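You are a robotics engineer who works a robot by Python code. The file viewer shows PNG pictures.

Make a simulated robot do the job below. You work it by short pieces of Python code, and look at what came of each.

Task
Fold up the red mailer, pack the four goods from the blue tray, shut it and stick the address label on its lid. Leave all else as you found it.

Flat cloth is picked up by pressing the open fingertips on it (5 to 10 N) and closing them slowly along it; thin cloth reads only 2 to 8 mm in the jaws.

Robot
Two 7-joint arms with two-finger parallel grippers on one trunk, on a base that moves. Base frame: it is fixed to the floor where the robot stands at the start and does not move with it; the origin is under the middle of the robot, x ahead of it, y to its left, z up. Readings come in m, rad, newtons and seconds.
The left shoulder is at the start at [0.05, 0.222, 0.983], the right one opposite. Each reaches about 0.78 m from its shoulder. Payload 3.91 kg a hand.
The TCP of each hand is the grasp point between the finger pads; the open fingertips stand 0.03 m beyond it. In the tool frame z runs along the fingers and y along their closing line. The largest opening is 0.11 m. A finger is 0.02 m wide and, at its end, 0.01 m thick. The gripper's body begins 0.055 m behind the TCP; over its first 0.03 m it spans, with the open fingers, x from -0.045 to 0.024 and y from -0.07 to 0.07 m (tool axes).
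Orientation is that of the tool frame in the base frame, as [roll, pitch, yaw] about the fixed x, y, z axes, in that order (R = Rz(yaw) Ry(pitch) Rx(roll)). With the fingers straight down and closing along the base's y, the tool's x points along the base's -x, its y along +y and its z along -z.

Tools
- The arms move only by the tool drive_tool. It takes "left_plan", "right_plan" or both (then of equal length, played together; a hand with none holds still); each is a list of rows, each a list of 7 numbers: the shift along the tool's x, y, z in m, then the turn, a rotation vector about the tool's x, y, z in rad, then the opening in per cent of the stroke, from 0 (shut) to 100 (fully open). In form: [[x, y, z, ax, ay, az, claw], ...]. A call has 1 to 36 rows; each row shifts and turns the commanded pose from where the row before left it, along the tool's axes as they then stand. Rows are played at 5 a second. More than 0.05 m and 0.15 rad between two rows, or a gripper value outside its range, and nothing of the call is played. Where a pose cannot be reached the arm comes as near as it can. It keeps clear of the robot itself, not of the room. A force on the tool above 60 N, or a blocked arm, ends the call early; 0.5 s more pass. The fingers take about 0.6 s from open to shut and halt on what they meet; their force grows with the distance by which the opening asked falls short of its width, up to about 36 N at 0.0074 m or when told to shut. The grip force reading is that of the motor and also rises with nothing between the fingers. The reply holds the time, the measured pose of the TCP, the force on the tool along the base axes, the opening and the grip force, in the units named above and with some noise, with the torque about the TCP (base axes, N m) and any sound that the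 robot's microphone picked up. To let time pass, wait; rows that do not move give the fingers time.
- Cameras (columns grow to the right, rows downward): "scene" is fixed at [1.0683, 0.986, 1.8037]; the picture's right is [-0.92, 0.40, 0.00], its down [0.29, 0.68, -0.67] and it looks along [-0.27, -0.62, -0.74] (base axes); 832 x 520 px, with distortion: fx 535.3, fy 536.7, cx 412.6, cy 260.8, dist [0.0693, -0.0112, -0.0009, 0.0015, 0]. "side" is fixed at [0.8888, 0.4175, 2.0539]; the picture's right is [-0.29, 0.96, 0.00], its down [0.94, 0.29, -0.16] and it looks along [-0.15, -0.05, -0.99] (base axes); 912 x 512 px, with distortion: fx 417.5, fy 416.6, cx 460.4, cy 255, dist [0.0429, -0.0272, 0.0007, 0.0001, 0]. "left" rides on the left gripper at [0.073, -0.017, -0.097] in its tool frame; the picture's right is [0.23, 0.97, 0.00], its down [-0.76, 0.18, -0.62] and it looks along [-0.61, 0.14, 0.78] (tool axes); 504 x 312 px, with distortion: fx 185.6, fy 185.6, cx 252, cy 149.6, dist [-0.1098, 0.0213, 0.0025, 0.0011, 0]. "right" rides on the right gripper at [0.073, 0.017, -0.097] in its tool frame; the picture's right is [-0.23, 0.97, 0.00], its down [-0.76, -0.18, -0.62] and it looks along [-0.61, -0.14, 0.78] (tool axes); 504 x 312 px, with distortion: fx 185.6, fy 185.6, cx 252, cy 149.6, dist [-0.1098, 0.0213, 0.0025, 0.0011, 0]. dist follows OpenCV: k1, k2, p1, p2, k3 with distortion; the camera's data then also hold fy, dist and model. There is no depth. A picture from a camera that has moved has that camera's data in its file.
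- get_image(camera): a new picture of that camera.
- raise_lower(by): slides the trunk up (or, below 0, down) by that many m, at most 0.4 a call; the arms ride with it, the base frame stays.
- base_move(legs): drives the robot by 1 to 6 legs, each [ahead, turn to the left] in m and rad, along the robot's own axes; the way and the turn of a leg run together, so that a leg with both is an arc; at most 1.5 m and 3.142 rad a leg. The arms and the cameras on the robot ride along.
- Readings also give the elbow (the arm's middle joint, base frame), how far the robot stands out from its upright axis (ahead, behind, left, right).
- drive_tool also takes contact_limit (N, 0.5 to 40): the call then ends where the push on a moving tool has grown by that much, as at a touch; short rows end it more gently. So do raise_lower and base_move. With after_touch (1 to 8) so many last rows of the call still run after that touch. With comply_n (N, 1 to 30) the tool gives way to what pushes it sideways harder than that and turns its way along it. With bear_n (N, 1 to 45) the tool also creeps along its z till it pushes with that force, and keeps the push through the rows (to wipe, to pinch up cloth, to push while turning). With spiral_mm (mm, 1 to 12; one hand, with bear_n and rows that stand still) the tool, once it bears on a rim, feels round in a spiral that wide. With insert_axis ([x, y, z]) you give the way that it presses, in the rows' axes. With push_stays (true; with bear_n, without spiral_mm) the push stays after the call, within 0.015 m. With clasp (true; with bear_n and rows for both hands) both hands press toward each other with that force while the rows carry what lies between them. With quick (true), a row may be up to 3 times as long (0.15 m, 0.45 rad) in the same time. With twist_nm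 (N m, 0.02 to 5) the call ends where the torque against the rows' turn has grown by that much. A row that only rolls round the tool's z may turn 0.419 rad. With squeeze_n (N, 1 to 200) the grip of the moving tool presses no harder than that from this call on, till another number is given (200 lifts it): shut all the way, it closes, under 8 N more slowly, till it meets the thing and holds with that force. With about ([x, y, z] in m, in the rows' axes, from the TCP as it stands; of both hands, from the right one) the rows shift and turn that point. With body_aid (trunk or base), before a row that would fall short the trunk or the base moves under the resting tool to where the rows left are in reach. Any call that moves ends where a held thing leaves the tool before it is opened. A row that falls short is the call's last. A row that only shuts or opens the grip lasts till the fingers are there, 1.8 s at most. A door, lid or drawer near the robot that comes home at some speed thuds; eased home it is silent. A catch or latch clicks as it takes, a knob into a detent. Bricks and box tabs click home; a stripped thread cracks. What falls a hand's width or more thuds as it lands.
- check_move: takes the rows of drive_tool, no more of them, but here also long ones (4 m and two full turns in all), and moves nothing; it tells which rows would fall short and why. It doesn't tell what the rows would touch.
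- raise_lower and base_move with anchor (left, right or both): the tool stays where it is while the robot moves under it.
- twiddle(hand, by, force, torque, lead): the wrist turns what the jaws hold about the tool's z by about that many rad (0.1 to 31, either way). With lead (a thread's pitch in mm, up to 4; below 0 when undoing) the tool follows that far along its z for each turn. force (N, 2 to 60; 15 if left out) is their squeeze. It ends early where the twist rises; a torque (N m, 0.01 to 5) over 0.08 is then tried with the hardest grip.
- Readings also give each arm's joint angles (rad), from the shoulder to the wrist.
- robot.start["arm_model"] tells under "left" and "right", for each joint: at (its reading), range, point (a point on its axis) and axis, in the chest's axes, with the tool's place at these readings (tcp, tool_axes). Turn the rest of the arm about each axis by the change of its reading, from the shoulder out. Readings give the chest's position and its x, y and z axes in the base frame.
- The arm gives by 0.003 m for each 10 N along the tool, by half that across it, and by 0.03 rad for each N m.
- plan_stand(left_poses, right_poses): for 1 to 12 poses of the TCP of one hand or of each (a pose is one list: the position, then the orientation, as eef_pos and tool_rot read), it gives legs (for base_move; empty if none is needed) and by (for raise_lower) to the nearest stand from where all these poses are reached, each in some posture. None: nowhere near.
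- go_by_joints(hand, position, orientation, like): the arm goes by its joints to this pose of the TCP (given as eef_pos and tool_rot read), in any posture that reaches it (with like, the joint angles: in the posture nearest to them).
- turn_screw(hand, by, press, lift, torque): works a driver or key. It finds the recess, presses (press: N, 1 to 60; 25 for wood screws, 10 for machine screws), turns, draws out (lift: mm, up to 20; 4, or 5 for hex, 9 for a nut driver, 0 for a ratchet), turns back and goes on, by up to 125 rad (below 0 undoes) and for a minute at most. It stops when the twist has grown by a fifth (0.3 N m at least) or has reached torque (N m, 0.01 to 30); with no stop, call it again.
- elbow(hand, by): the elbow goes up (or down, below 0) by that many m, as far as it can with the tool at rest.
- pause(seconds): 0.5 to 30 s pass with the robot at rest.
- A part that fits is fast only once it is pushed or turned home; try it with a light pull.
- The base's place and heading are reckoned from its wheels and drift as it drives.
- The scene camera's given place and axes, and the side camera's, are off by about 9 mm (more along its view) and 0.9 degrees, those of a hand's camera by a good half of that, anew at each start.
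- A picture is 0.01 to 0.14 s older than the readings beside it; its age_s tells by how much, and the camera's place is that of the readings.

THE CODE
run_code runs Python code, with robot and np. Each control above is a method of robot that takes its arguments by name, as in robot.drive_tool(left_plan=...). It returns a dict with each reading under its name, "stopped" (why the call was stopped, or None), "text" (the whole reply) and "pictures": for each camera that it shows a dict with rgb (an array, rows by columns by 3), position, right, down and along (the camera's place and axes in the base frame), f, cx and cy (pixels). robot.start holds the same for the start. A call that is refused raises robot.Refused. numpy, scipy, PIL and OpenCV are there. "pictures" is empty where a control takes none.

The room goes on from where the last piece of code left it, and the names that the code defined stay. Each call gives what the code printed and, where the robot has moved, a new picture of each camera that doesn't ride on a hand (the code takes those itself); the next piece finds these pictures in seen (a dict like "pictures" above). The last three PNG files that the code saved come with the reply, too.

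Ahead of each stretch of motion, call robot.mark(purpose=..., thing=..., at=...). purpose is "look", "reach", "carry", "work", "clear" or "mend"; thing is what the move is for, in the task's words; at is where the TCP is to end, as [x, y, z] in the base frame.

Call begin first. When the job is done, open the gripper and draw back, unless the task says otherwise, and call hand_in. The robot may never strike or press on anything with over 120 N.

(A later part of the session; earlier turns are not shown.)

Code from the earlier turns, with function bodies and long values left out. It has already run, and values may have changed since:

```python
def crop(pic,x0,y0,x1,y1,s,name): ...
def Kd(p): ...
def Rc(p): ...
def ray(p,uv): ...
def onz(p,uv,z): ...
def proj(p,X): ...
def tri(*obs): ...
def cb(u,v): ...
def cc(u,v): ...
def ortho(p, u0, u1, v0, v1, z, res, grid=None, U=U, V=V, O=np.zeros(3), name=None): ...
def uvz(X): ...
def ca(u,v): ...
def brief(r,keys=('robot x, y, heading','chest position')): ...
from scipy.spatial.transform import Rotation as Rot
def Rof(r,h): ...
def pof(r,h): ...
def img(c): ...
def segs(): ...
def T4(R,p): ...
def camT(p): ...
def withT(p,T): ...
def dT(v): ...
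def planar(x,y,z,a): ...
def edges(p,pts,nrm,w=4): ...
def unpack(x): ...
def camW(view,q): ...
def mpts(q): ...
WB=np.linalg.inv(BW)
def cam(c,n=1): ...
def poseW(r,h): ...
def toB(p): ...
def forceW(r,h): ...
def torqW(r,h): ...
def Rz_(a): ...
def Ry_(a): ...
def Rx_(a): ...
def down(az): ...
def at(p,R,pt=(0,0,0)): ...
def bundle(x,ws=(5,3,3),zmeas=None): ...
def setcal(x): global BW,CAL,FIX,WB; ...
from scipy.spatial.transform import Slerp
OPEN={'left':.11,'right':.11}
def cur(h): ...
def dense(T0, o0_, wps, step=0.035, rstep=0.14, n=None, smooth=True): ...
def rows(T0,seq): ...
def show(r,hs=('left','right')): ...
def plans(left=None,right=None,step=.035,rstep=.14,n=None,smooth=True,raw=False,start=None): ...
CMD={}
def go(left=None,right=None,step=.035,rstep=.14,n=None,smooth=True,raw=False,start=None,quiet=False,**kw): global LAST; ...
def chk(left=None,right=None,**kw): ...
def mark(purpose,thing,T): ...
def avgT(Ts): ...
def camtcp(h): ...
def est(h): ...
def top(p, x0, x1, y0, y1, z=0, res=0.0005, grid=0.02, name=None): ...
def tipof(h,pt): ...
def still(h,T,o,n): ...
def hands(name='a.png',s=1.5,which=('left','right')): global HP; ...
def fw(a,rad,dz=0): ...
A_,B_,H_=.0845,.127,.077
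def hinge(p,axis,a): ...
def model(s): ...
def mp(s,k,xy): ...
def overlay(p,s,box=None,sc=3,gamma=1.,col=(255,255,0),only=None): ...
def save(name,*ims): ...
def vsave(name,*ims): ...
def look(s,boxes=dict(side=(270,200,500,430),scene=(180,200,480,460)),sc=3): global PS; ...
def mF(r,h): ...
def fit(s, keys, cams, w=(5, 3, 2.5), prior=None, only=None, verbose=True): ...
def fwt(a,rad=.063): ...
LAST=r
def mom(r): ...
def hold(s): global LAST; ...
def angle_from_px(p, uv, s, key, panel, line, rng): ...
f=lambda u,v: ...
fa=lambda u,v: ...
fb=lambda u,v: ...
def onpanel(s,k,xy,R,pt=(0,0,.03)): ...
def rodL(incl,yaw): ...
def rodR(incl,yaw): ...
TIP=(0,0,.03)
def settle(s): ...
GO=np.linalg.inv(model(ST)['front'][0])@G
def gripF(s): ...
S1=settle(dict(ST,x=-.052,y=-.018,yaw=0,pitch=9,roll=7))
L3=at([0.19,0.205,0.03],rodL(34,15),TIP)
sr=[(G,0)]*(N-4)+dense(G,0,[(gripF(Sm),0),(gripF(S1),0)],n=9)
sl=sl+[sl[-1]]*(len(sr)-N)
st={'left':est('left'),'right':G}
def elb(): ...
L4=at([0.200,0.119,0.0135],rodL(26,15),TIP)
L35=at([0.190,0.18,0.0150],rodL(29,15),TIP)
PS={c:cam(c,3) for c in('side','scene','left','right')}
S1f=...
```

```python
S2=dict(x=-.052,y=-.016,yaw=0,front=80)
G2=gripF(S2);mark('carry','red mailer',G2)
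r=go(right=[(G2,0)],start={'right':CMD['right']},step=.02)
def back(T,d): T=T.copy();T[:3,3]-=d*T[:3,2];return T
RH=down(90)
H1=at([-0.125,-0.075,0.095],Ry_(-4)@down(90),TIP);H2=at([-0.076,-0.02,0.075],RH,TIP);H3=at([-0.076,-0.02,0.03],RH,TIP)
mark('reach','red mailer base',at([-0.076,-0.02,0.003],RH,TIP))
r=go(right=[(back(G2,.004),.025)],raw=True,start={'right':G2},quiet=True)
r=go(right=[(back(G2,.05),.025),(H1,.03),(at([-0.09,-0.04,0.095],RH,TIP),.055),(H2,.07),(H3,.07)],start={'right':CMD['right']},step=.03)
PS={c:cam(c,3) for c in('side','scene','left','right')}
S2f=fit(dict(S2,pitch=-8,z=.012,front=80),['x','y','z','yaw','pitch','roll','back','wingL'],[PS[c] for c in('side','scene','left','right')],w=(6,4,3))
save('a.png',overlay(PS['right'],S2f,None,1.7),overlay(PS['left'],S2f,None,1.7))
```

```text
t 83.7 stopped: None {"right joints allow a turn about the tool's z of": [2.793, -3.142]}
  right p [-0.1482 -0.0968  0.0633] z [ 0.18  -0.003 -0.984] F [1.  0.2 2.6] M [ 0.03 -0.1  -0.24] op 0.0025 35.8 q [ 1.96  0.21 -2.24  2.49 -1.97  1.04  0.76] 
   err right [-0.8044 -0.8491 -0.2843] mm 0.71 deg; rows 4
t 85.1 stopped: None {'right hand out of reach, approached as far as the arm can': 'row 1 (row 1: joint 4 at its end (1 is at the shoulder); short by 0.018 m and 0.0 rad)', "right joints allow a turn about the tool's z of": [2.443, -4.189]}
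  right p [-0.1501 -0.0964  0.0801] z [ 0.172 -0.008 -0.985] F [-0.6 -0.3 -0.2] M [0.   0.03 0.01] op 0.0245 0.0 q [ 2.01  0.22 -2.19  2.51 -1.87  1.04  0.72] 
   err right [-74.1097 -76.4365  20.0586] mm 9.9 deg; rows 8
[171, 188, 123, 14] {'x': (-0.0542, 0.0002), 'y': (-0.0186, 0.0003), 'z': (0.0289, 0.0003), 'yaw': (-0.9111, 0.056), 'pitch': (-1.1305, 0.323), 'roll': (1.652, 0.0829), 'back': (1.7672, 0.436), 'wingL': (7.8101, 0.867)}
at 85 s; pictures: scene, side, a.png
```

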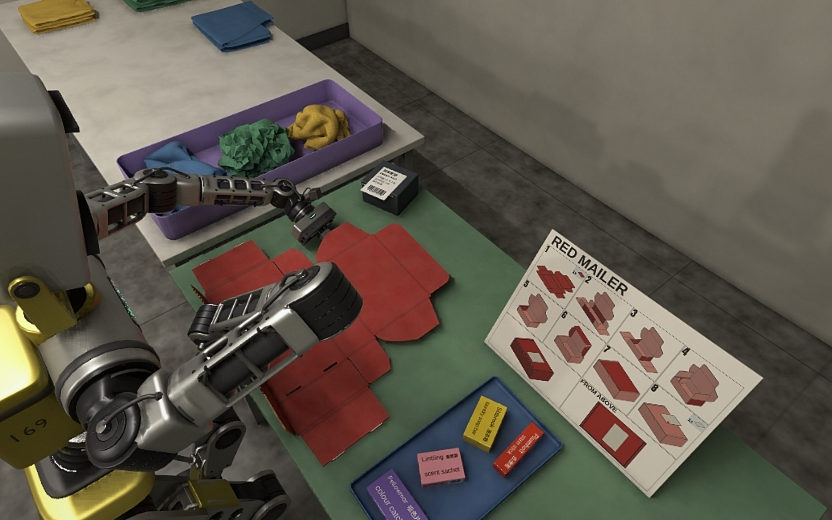

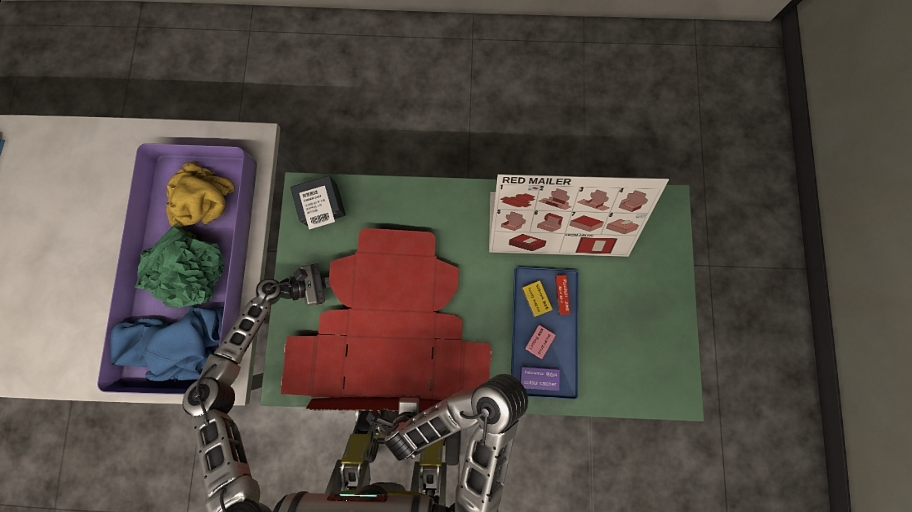

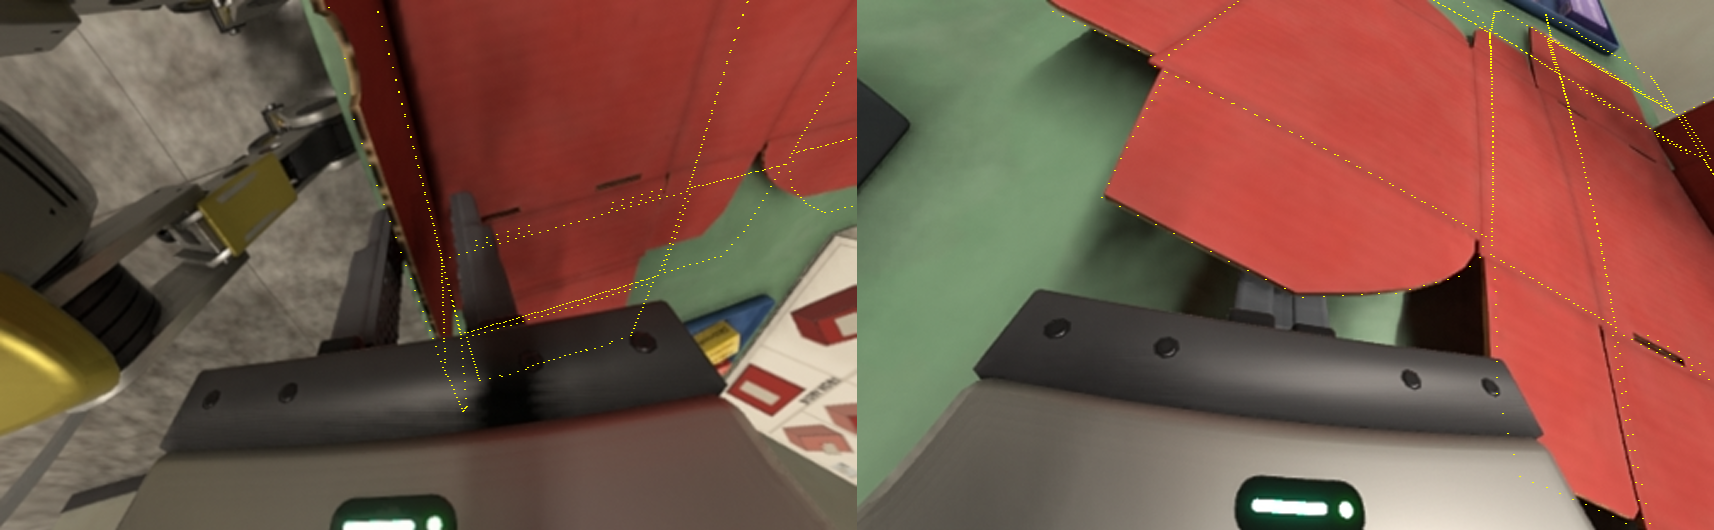

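```python
best=None
S2f=fit(dict(S2,x=-.054,y=-.018,yaw=-1,pitch=-4,z=.007,back=7,roll=1,front=80),['x','y','z','yaw','pitch','roll','back','wingL','lid'],[PS[c] for c in('side','scene','left','right')],w=(4,3,2.5))
e0=est('right');print(e0[:3,3])
w=[(at([-0.143,-0.09,0.07],Ry_(-1)@RH,TIP),.028),(at([-0.135,-0.075,0.093],RH,TIP),.032),(at([-0.09,-0.04,0.095],RH,TIP),.055),(H2,.07),(H3,.07)]
c=chk(right=w,start={'right':e0},step=.025)
if 'every row is in reach' in c['text']:
    r=go(right=w,start={'right':e0},step=.025)
    PS={c:cam(c,3) for c in('side','scene','left','right')}
    S2f=fit(S2f,['x','y','z','yaw','pitch','roll','back','wingL','lid'],[PS[c] for c in('side','scene','left','right')],w=(4,3,2.5))
    save('a.png',overlay(PS['right'],S2f,None,1.7),overlay(PS['left'],S2f,None,1.7))
```

```text
[128, 206, 71, 19] {'x': (-0.0533, 0.0002), 'y': (-0.019, 0.0002), 'z': (0.02, 0.0003), 'yaw': (-0.7634, 0.0374), 'pitch': (-2.8774, 0.2324), 'roll': (3.5076, 0.0666), 'back': (-1.1896, 0.7957), 'wingL': (7.1161, 0.9175), 'lid': (2.8012, 0.8521)}
[-0.1501 -0.0964  0.0796]
8 rows: every row is in reach
t 87.3 stopped: None {"right joints allow a turn about the tool's z of": [3.316, -3.142]}
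  right p [-0.0744 -0.0196  0.0596] z [-0.006  0.005 -1.   ] F [-0.2 -0.7  0.6] M [0.   0.01 0.02] op 0.0697 0.0 q [ 1.89  0.12 -2.14  1.99 -1.46  0.97  0.18] 
   err right [ 1.5622  0.4409 -0.4414] mm 0.43 deg; rows 8
[132, 213, 82, 29] {'x': (-0.0522, 0.0001), 'y': (-0.0185, 0.0002), 'z': (0.0211, 0.0003), 'yaw': (-1.215, 0.034), 'pitch': (-3.1664, 0.1709), 'roll': (4.0019, 0.0642), 'back': (-8.004, 0.6535), 'wingL': (8.8047, 0.736), 'lid': (9.9239, 0.7452)}
at 87 s; pictures: scene, side, a.png
```

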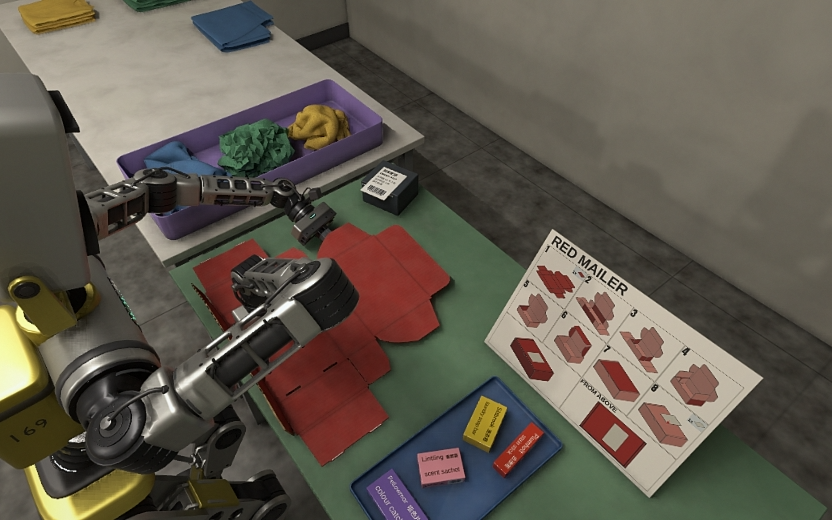

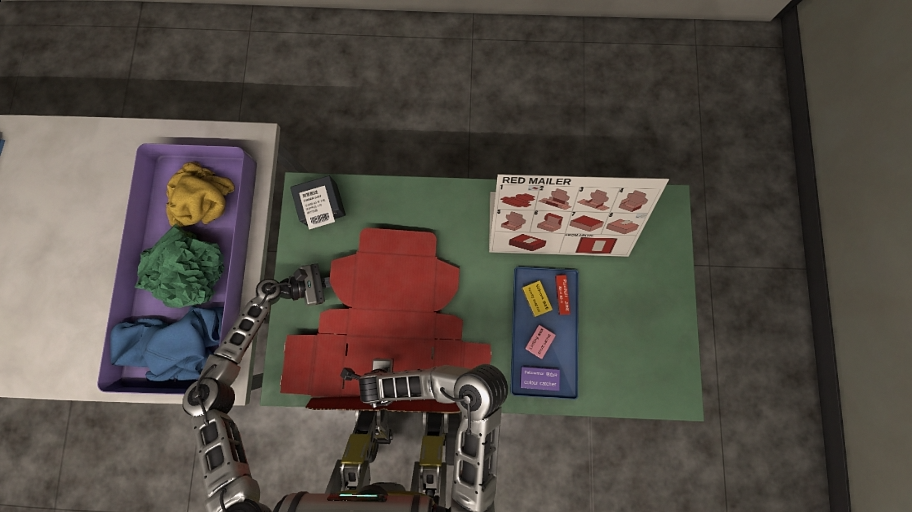

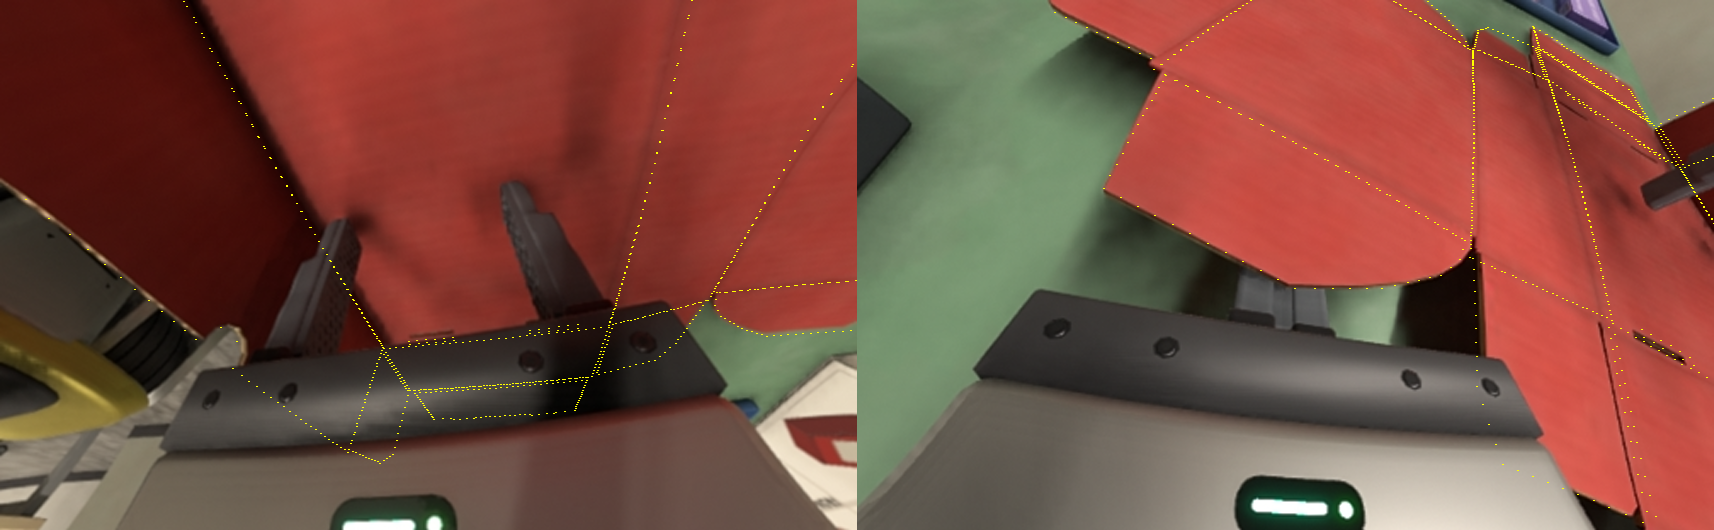

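```python
H4=at([-0.076,-0.02,0.004],RH,TIP)
mark('work','red mailer base',H4)
r=go(right=[(H4,.07)],start={'right':CMD['right']},n=3,quiet=True)
def bear(h,n=20,rows_=4):
    global LAST
    LAST=robot.drive_tool(**{h+'_plan':[[0,0,0,0,0,0,min(100,OPEN[h]/.0011)]]*rows_},bear_n=n,push_stays=True);show(LAST)
bear('right')
PS={c:cam(c,3) for c in('side','scene','left','right')}
S3=fit(dict(x=-.053,y=-.019,yaw=-1,front=78,back=12,wingL=12),['x','y','yaw','back','wingL','lid','front'],[PS[c] for c in('side','scene','left','right')],w=(5,3,2.5))
save('a.png',overlay(PS['scene'],S3,(190,190,470,460),2),overlay(PS['left'],S3,None,1.7))
```

```text
t 89.4 stopped: None {"right joints allow a turn about the tool's z of": [2.793, -3.142]}
  left p [0.1904 0.1406 0.0265] z [ 0.239 -0.866 -0.439] F [-0.   0.2 -1.7] M [-0.06 -0.04  0.  ] op 0.0003 28.0 q [ 1.08  0.65 -1.44  0.94 -0.53  0.92 -1.69] {'left_mean force': [0.21, -0.16, -2.4]}
  right p [-0.0737 -0.0192  0.0328] z [-0.001  0.002 -1.   ] F [ 2.1 -3.  20. ] M [-0.09  0.03  0.03] op 0.07 0.1 q [ 1.83  0.09 -2.18  1.96 -1.53  0.93  0.22] {'right_mean force': [-2.25, 1.17, 13.41], 'right_still pressing with': 20}
[155, 217, 44, 18] {'x': (-0.0517, 0.0001), 'y': (-0.0185, 0.0002), 'yaw': (-1.9944, 0.0293), 'back': (11.1135, 0.4879), 'wingL': (14.8292, 0.8892), 'lid': (2.6631, 0.7155), 'front': (77.4155, 0.2017)}
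at 89 s; pictures: scene, side, a.png
```

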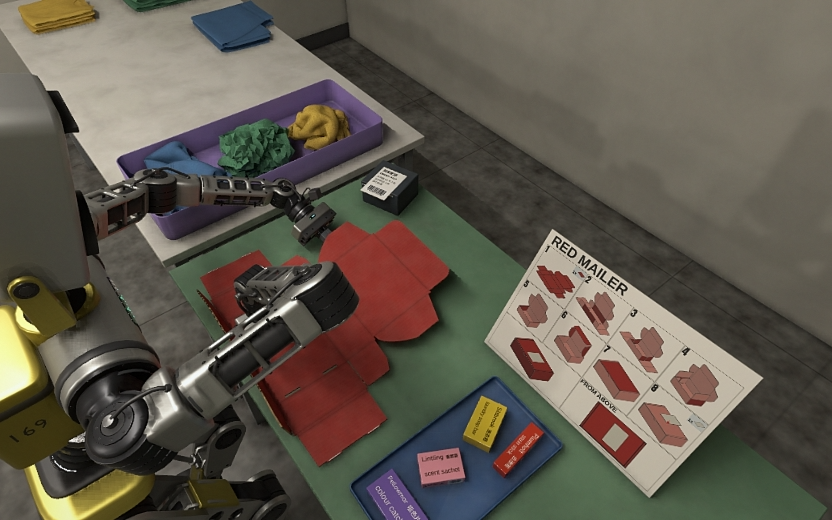

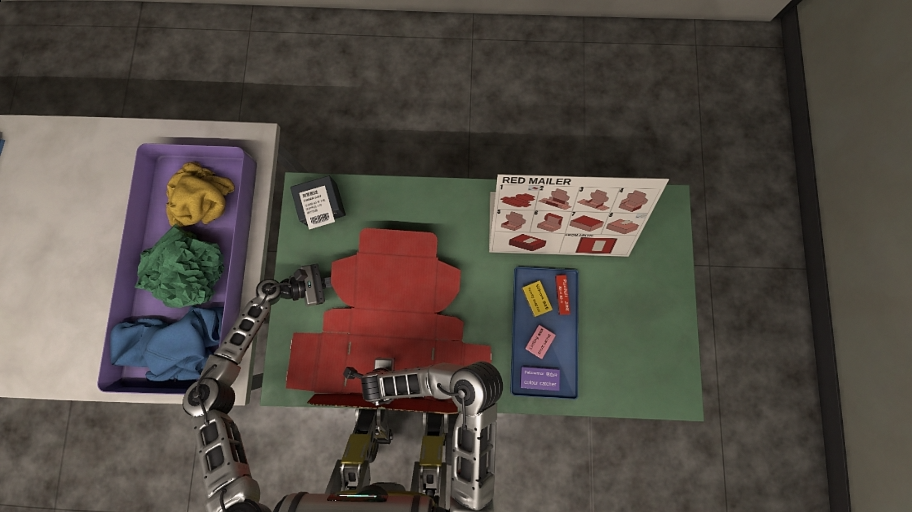

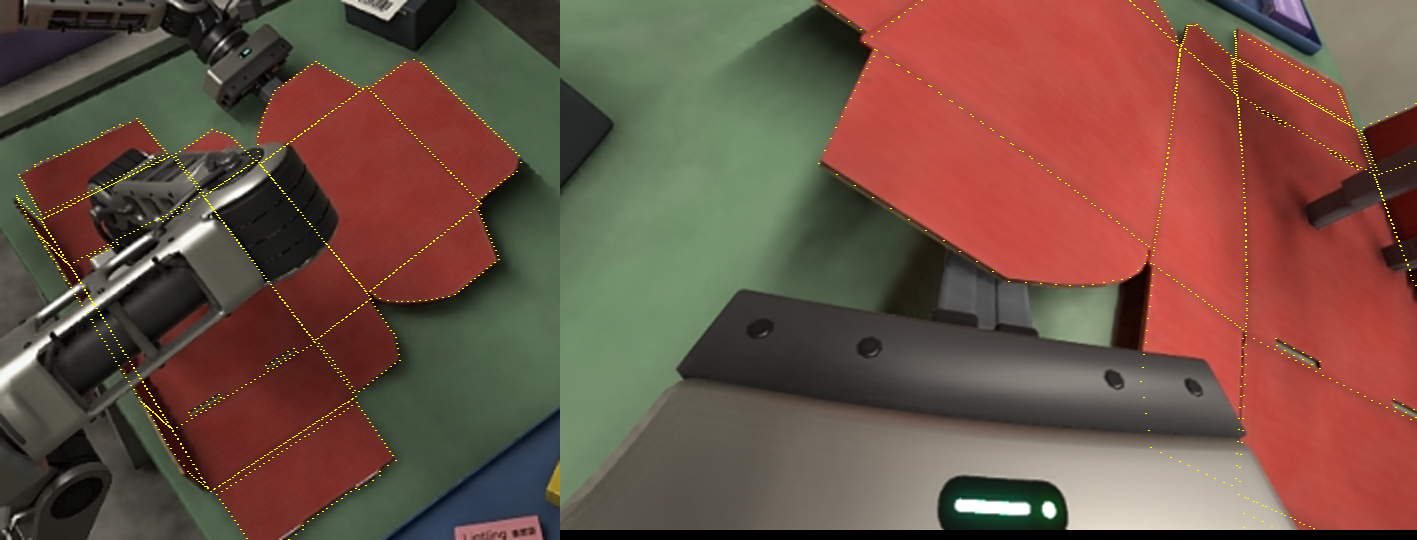

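```python
def BX(s): return T4(Rz_(s['yaw']),[s['x'],s['y'],0])
def lidrod(s,a,incl,yaw,rho=.160,Y=.140):
    t=np.radians(a);off=.0015+.01*(abs(np.sin(t))+abs(np.cos(t)))
    p=np.array([A_+rho*np.cos(t)+off*np.sin(t),Y,.0015+rho*np.sin(t)-off*np.cos(t)])
    return BX(s)@at(p,rodL(incl,yaw),TIP)
w=[(lidrod(S3,a,i,y),0) for a,i,y in[(14,18,15),(22,12,12),(34,8,7),(46,7,3),(58,6,0),(70,6,-1),(83,6,-2),(95,6,-2)]]
mark('work','red mailer back wall and lid',w[-1][0])
r=go(left=w,start={'left':est('left')},step=.02);show(r,['right']);elb()
PS={c:cam(c,3) for c in('side','scene','left','right')}
S4=fit(dict(S3,back=92,lid=3,wingL=5),['x','y','yaw','back','wingL','lid'],[PS[c] for c in('side','scene','left','right')],w=(6,3,2.5))
save('a.png',overlay(PS['scene'],S4,(170,190,470,460),2),overlay(PS['left'],S4,None,1.7))
```

```text
t 92.2 stopped: None {"left joints allow a turn about the tool's z of": [1.745, -5.236]}
  left p [0.0404 0.1479 0.1658] z [-0.065 -0.993 -0.102] F [ 1.7 -0.   0.8] M [-0.03  0.    0.04] op 0.0003 28.0 q [ 1.    1.08 -1.27  1.6  -0.28  1.12 -1.74] 
   err left [ 2.3167 -0.3891  0.6567] mm 0.34 deg; rows 12
t 92.2 stopped: None {"left joints allow a turn about the tool's z of": [1.745, -5.236]}
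  right p [-0.0738 -0.0191  0.0327] z [-0.001  0.002 -1.   ] F [ 0.8 -3.4 21.1] M [-0.15  0.03  0.  ] op 0.07 0.1 q [ 1.83  0.08 -2.18  1.96 -1.53  0.93  0.21] {'right_still pressing with': 20}
{'left': array([-0.202,  0.457,  0.245]), 'right': array([-0.043, -0.252,  0.391])}
[51, 141, 94, 0] {'x': (-0.0514, 0.0001), 'y': (-0.0188, 0.0003), 'yaw': (-1.9868, 0.0327), 'back': (87.1994, 0.3879), 'wingL': (11.7976, 0.5929), 'lid': (8.9818, 0.505)}
at 92 s; pictures: scene, side, a.png
```

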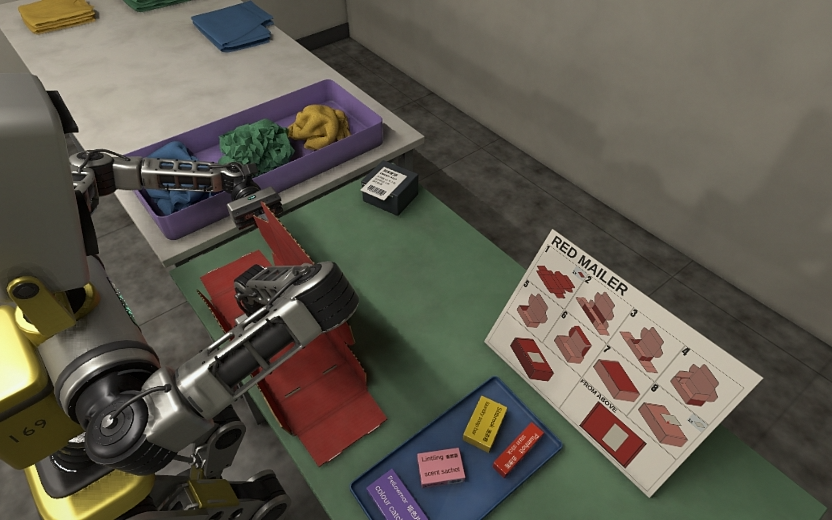

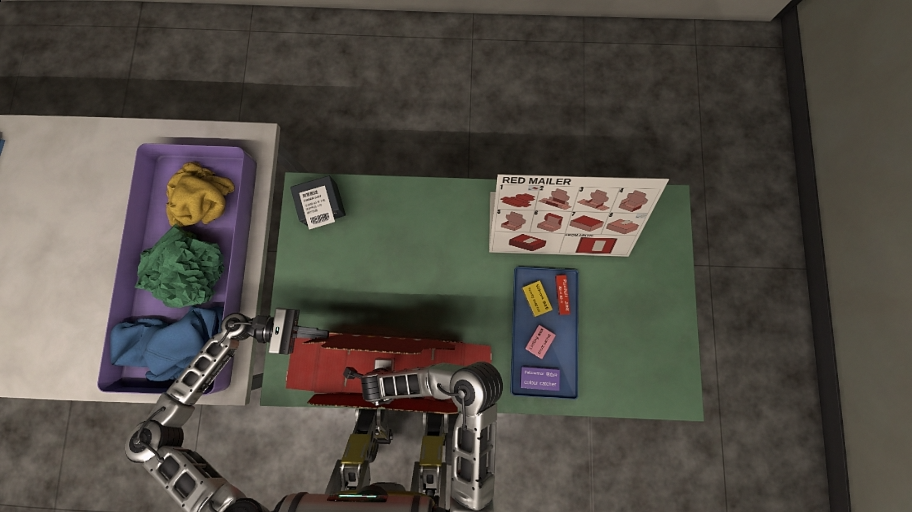

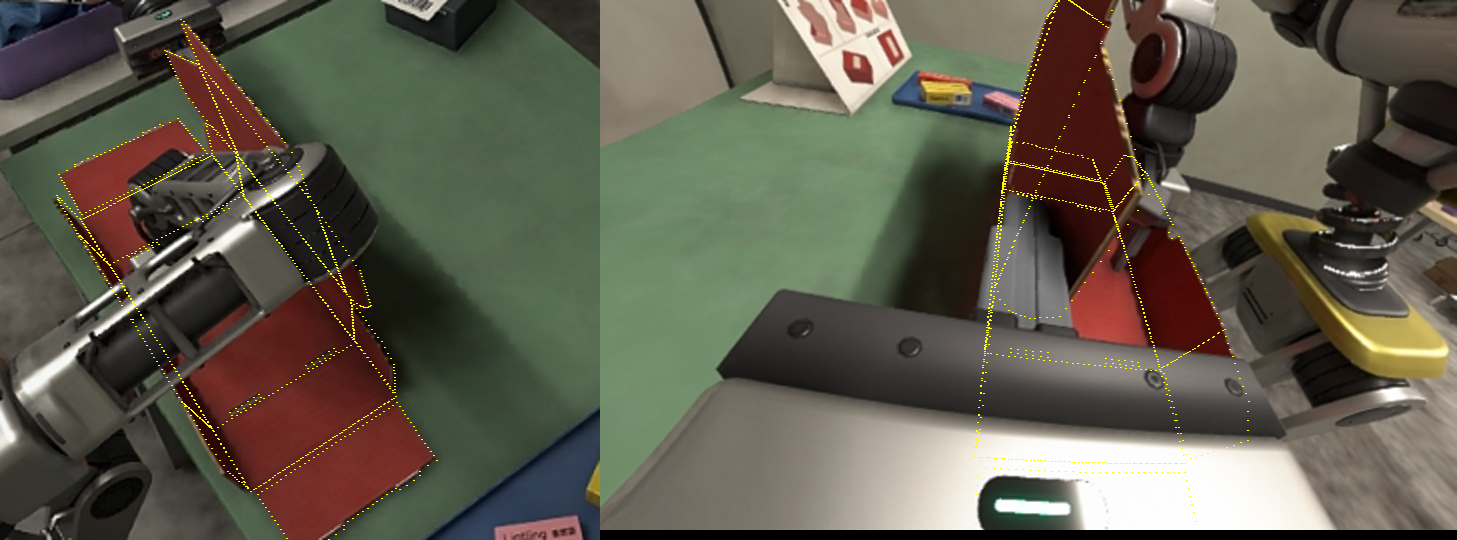

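```python
def fwd(T,d): return back(T,-d)
RHl=Rx_(25)@down(90)
HS=lambda z:BX(S4)@at([0,-.255,z],RHl,(-.01,0,.03))
e0=fwd(est('right'),.006)
sr=[(e0,.07)]*2+dense(e0,.07,[(at([-0.072,-0.04,0.022],RH,TIP),.072),(BX(S4)@at([-.005,-.17,.028],Rx_(12)@down(90),TIP),.085),(HS(.014),.09)],step=.035)
sl=[(lidrod(S4,a,6,-1),0) for a in(86,77,70)];sl+=[sl[-1]]*(len(sr)-3)
mark('reach','red mailer side panel',HS(.003))
r=go(left=sl,right=sr,raw=True,start={'left':CMD['left'],'right':e0})
r=go(right=[(HS(-.003),.09)],start={'right':est('right')},n=3)
```

```text
t 95.0 stopped: None {"left joints allow a turn about the tool's z of": [1.396, -5.236], "right joints allow a turn about the tool's z of": [3.84, -1.92]}
  left p [0.1089 0.147  0.1502] z [-0.056 -0.993 -0.105] F [ 0.3 -0.1 -0.3] M [0.02 0.   0.01] op 0.0003 28.1 q [ 1.08  0.86 -1.3   1.24 -0.31  1.25 -1.74] 
  right p [-0.0585 -0.2782  0.0453] z [ 0.017  0.426 -0.905] F [ 0.1  0.4 -0.3] M [-0.03  0.    0.02] op 0.0896 0.0 q [ 1.74  1.4  -2.16  2.14 -1.4   0.91 -0.95] 
   err left [1.292  1.3888 0.0687] mm 0.24 deg; rows 10
   err right [ 1.8466 -0.8938 -0.1568] mm 0.25 deg; rows 10
t 95.8 stopped: None {"right joints allow a turn about the tool's z of": [3.84, -1.92]}
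  right p [-0.0611 -0.2769  0.0329] z [ 0.016  0.422 -0.906] F [ 0.2 -3.2 15.1] M [-0.01  0.14  0.02] op 0.0894 0.1 q [ 1.69  1.37 -2.18  2.12 -1.43  0.85 -0.95] 
   err right [-0.7771  0.4048  4.4432] mm 0.09 deg; rows 3
at 96 s; pictures: scene, side
```

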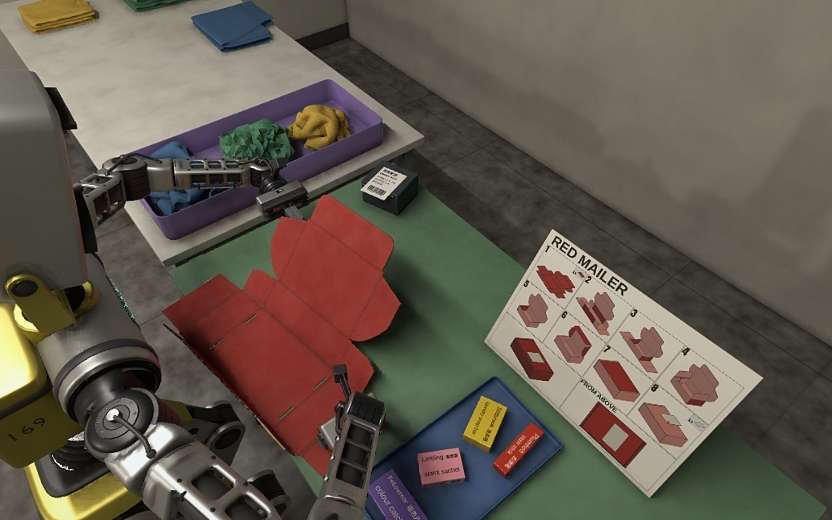

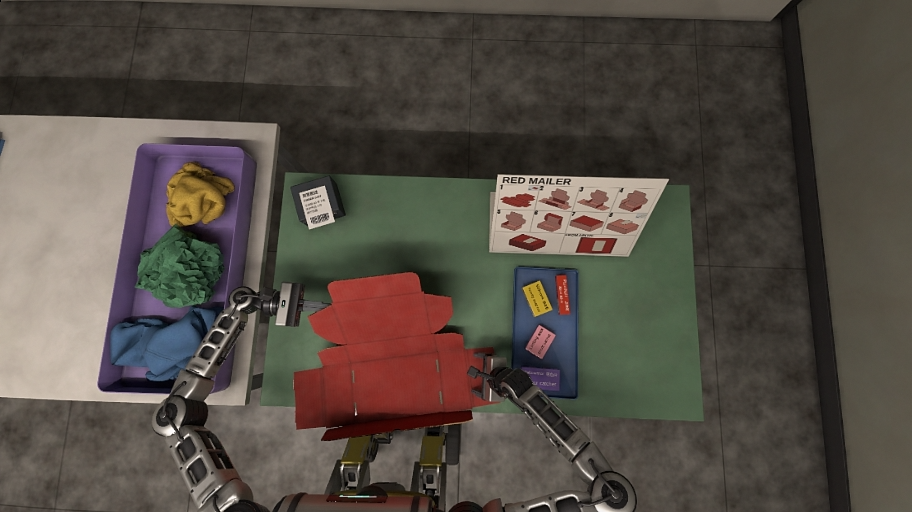

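```python
def grab(n=3):
    global PS
    PS={c:cam(c,n) for c in('side','scene','left','right')};return [PS[c] for c in('side','scene','left','right')]
cs=grab()
a=onz(PS['side'],(295,372),.003);b=onz(PS['side'],(296,428),.003);c_=onz(PS['side'],(437,361),.003);print(a,b,c_)
yw=np.degrees(np.arctan2(a[1]-b[1],a[0]-b[0]));ctr=(a+b)/2-Rz_(yw)@np.array([0,.289,0]);print(yw,ctr)
S5=fit(dict(x=ctr[0],y=ctr[1],yaw=yw,front=77,back=50,lid=5,wingL=8),['x','y','yaw','back','wingL','lid','front'],cs[:2],w=(10,6,4,3,2.5))
save('a.png',overlay(PS['side'],S5,(270,250,530,450),3),overlay(PS['scene'],S5,(150,180,420,490),2))
save('b.png',overlay(PS['left'],S5,None,1.7),overlay(PS['right'],S5,None,1.7))
```

```text
[-0.0748  0.249   0.003 ] [-0.2256  0.2305  0.003 ] [-0.0324 -0.1554  0.003 ]
6.984041957837707 [-0.115  -0.0471  0.003 ]
[94, 148] {'x': (-0.1077, 0.0002), 'y': (-0.0434, 0.0002), 'yaw': (8.8801, 0.043), 'back': (47.2463, 0.5321), 'wingL': (4.6873, 0.5714), 'lid': (1.0733, 0.7054), 'front': (79.6618, 5.0003)}
at 96 s; pictures: a.png, b.png
```

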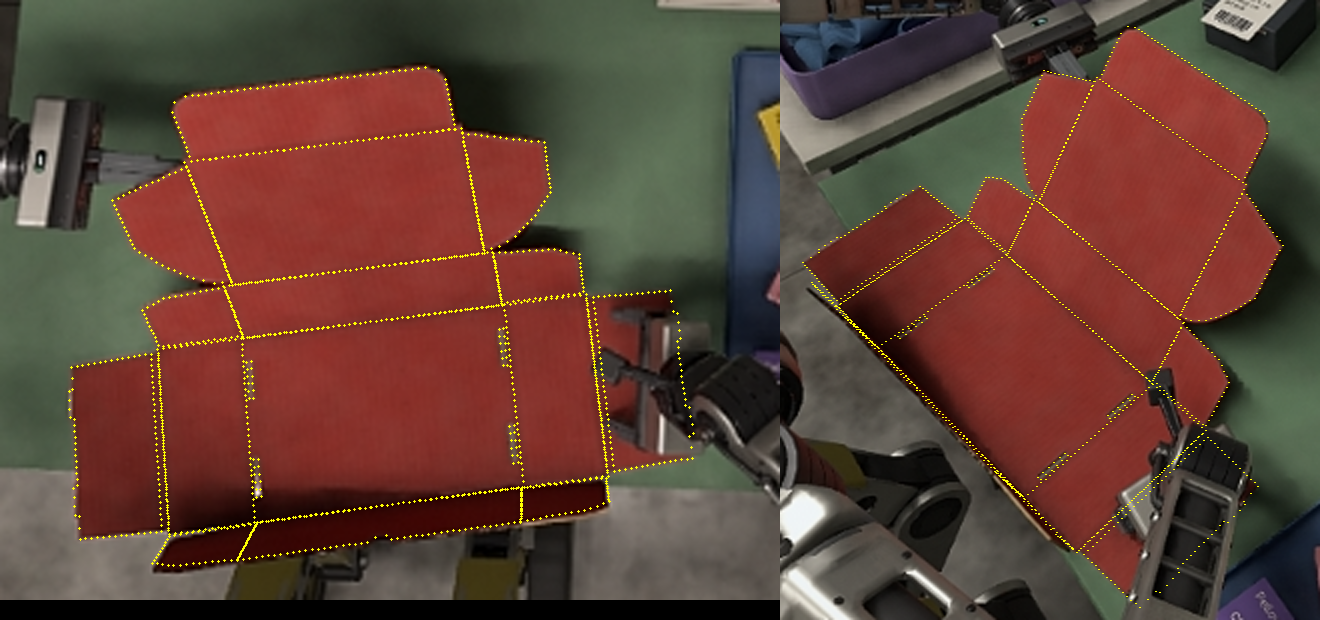

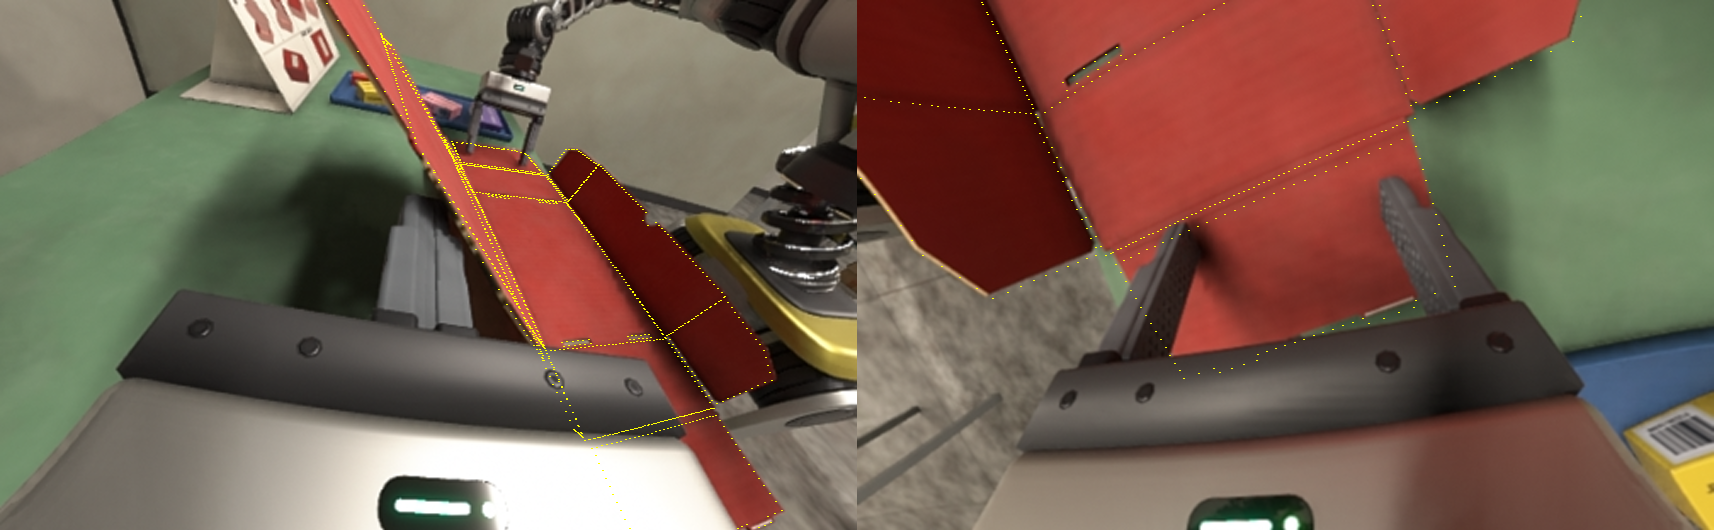

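```python
S6=dict(S5,x=-.018,y=-.02,yaw=0)
rel=np.linalg.inv(BX(S5))@CMD['right'];relL=np.linalg.inv(BX(S5))@CMD['left'];relL1=np.linalg.inv(BX(S6))@lidrod(S6,62,6,-1,Y=.135)
sr=[];sl=[];N=10
for t in np.linspace(0,1,N+1)[1:]:
    t=t*t*(3-2*t)*.5+.5*t
    s_={k:S5[k]+t*(S6[k]-S5[k]) for k in('x','y','yaw')};s_['x']+=.002*t
    sr.append((BX(s_)@rel,.09))
    sl.append((BX(s_)@T4(Slerp([0,1],Rot.from_matrix([relL[:3,:3],relL1[:3,:3]]))(t).as_matrix(),relL[:3,3]*(1-t)+relL1[:3,3]*t),0))
mark('mend','red mailer',sr[-1][0])
r=go(left=sl,right=sr,raw=True,start=dict(CMD))
cs=grab();S6=fit(dict(S6,back=60),['x','y','yaw','back','wingL','lid','front'],cs[:2],w=(10,6,4,3,2.5))
save('a.png',overlay(PS['scene'],S6,(150,180,470,490),1.7),overlay(PS['left'],S6,None,1.7))
```

```text
t 98.8 stopped: None {"left joints allow a turn about the tool's z of": [1.396, -5.236], "right joints allow a turn about the tool's z of": [3.84, -2.269]}
  left p [0.1608 0.1465 0.1354] z [-0.02  -0.994 -0.106] F [ 0.7  0.8 -0.2] M [-0.03  0.    0.01] op 0.0003 27.9 q [ 1.12  0.65 -1.29  0.86 -0.33  1.39 -1.78] 
  right p [-0.0095 -0.257   0.0333] z [ 0.075  0.414 -0.907] F [-6.6 -4.2 16.7] M [-0.04  0.16  0.11] op 0.0898 0.1 q [ 1.66  1.21 -2.13  2.   -1.43  0.78 -0.75] 
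   err left [ 3.4411  1.6932 -3.4954] mm 0.24 deg; rows 10
   err right [-4.2524  1.4289  4.8432] mm 0.49 deg; rows 10
[115, 162] {'x': (-0.0593, 0.0002), 'y': (-0.0267, 0.0002), 'yaw': (7.7735, 0.0481), 'back': (44.5871, 0.5619), 'wingL': (4.4413, 0.7392), 'lid': (1.321, 0.7355), 'front': (78.4267, 0.248)}
at 99 s; pictures: scene, side, a.png
```

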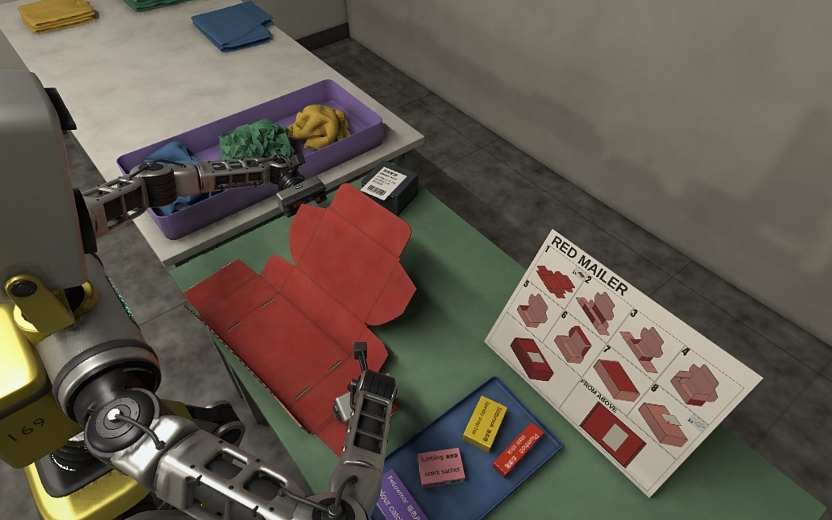

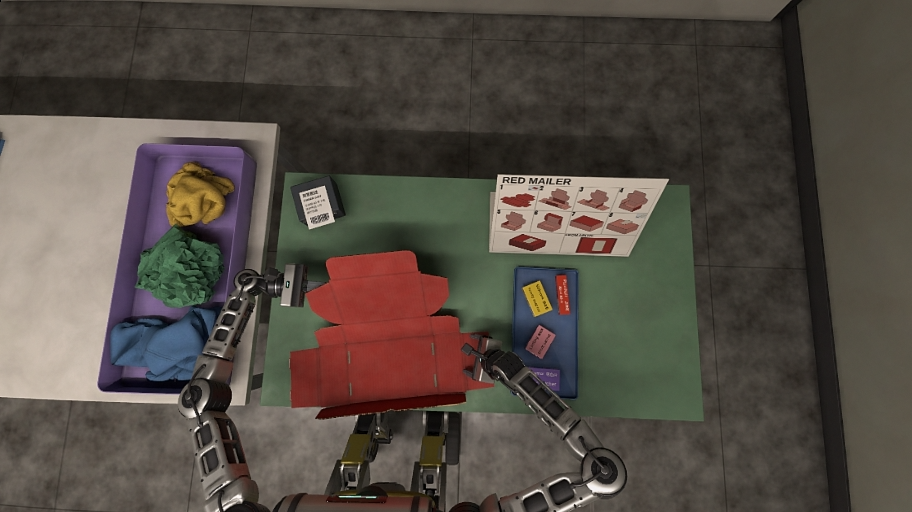

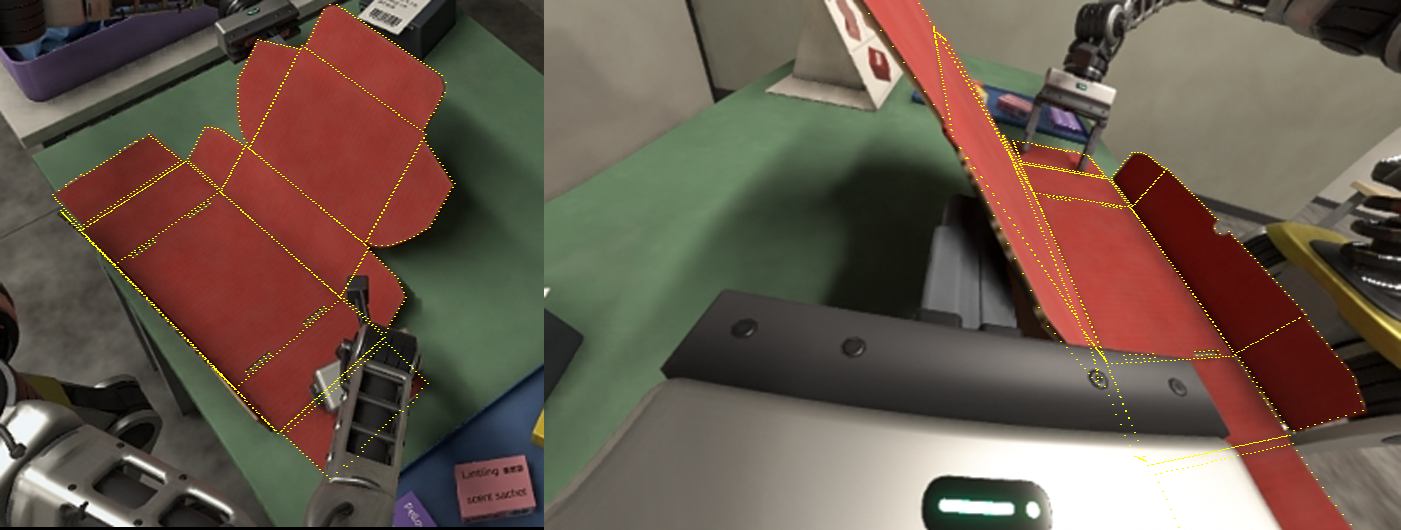

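```python
print('chest front',onz(PS['side'],(360,495),.34))
def shift(T,d): T=T.copy();T[:3,3]+=np.array(d,float);return T
tl=np.linalg.inv(BX(S6))@est('left')@np.array([0,0,.03,1]);print(tl,np.hypot(tl[0]-A_,tl[2]))
w=[(lidrod(S6,a,6,y,rho=p_,Y=.132),0) for a,y,p_ in[(48,-5,.2),(60,-3,.195),(75,-2,.19),(90,-2,.19),(106,-2,.19)]]
sl=dense(est('left'),0,w,step=.022);Hh=shift(CMD['right'],[-.003,-.001,-.0055])
sl=[(est('left'),0)]*2+sl;sr=[(shift(CMD['right'],[-.0015,-.0005,-.003]),.09)]+[(Hh,.09)]*(len(sl)-1)
mark('work','red mailer back wall and lid',w[-1][0])
r=go(left=sl,right=sr,raw=True,start={'left':est('left'),'right':CMD['right']});elb()
cs=grab();S7=fit(dict(S6,back=100,lid=9,wingL=8),['x','y','yaw','back','wingL','lid'],cs[:3],w=(10,6,4,3,2.5))
save('a.png',overlay(PS['scene'],S7,(150,180,470,490),1.7),overlay(PS['left'],S7,None,1.7))
```

```text
chest front [-0.2646 -0.0288  0.34  ]
[0.2374 0.1127 0.1326 1.    ] 0.20243218668590607
t 101.7 stopped: None {"left joints allow a turn about the tool's z of": [1.222, -5.061], "right joints allow a turn about the tool's z of": [3.84, -2.269]}
  left p [-0.0354  0.1391  0.1918] z [ 0.106 -0.989 -0.104] F [0.8 0.5 0.6] M [ 0.03 -0.01  0.06] op 0.0003 28.6 q [ 0.84  1.39 -1.22  2.08 -0.18  0.76 -1.83] 
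  right p [-0.0096 -0.2572  0.0331] z [ 0.078  0.42  -0.904] F [-0.4 -2.6 27.1] M [0.05 0.25 0.18] op 0.0898 0.1 q [ 1.65  1.21 -2.13  2.   -1.42  0.78 -0.76] 
   err left [-0.3489 -0.8275  0.6602] mm 0.35 deg; rows 13
   err right [-1.3158  2.2392 10.1432] mm 0.6 deg; rows 13
{'left': array([-0.275,  0.492,  0.289]), 'right': array([-0.212, -0.513,  0.332])}
[20, 183, 60] {'x': (-0.0577, 0.0002), 'y': (-0.0224, 0.0005), 'yaw': (6.082, 0.0615), 'back': (98.3482, 0.1918), 'wingL': (0.2858, 0.7085), 'lid': (11.4588, 0.2409)}
at 102 s; pictures: scene, side, a.png
```

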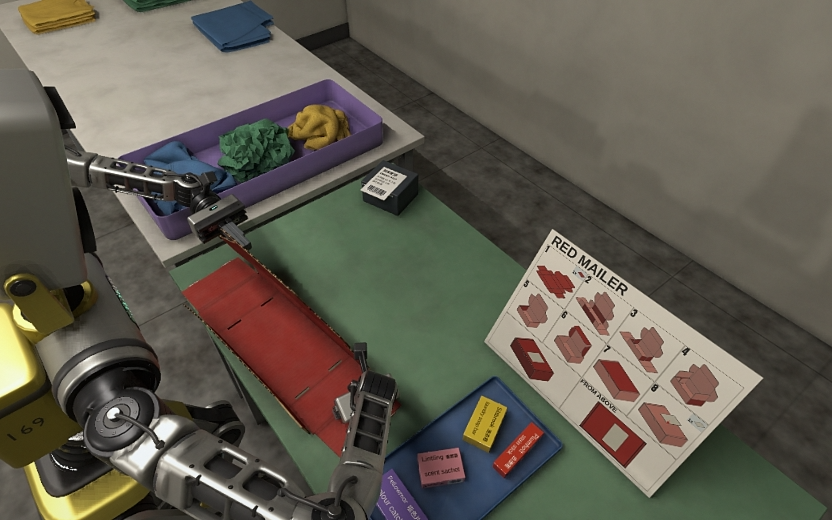

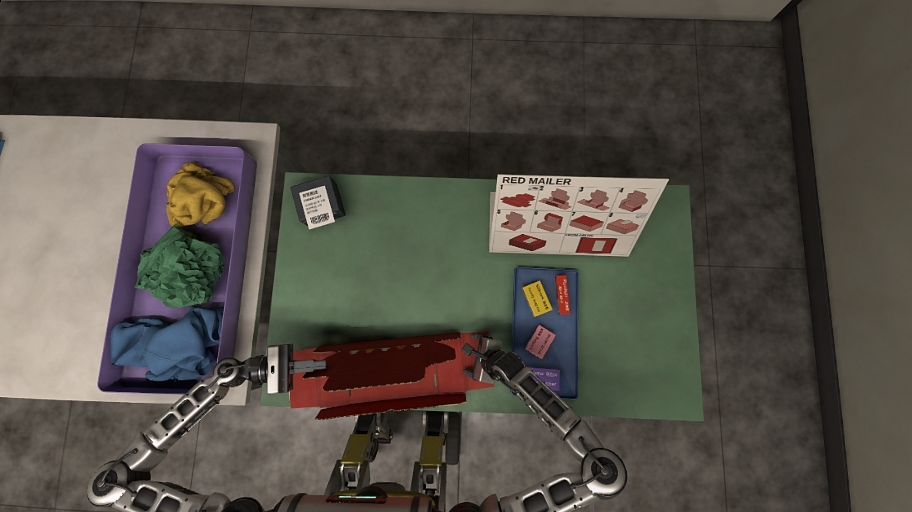

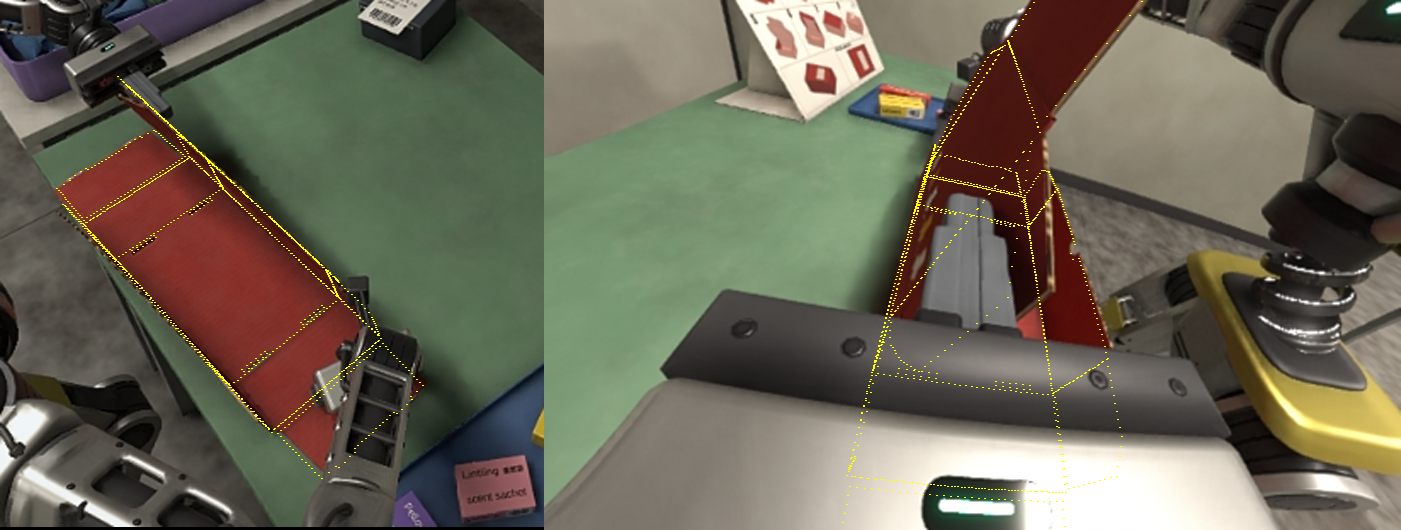

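```python
w=[(lidrod(S6,a,i,-2,rho=.188,Y=.13),0) for a,i in[(118,10),(130,15),(142,18)]]
r=go(left=w,start={'left':CMD['left']},step=.02)
print(mF(hold(1.5),'left'))
cs=grab();S7=fit(dict(S6,back=133,lid=14,wingL=6),['back','wingL','lid'],cs,w=(10,6,4,3,2.5))
save('a.png',overlay(PS['scene'],S7,(130,200,440,490),1.7),overlay(PS['right'],S7,None,1.7))
```

```text
t 103.2 stopped: None {"left joints allow a turn about the tool's z of": [1.047, -4.712]}
  left p [-0.1339  0.1226  0.1407] z [ 0.107 -0.945 -0.31 ] F [ 2.2 -0.1  0.8] M [-0.   -0.04  0.06] op 0.0003 27.7 q [ 0.7   1.58 -1.33  2.41 -0.4   0.5  -1.85] 
   err left [-0.6106 -0.5128  1.9006] mm 0.66 deg; rows 6
[1.5401 0.0335 0.38  ]
[45, 125, 274, 10] {'back': (115.7416, 0.1566), 'wingL': (27.9516, 14.9925), 'lid': (44.7162, 1.8194)}
at 105 s; pictures: scene, side, a.png
```

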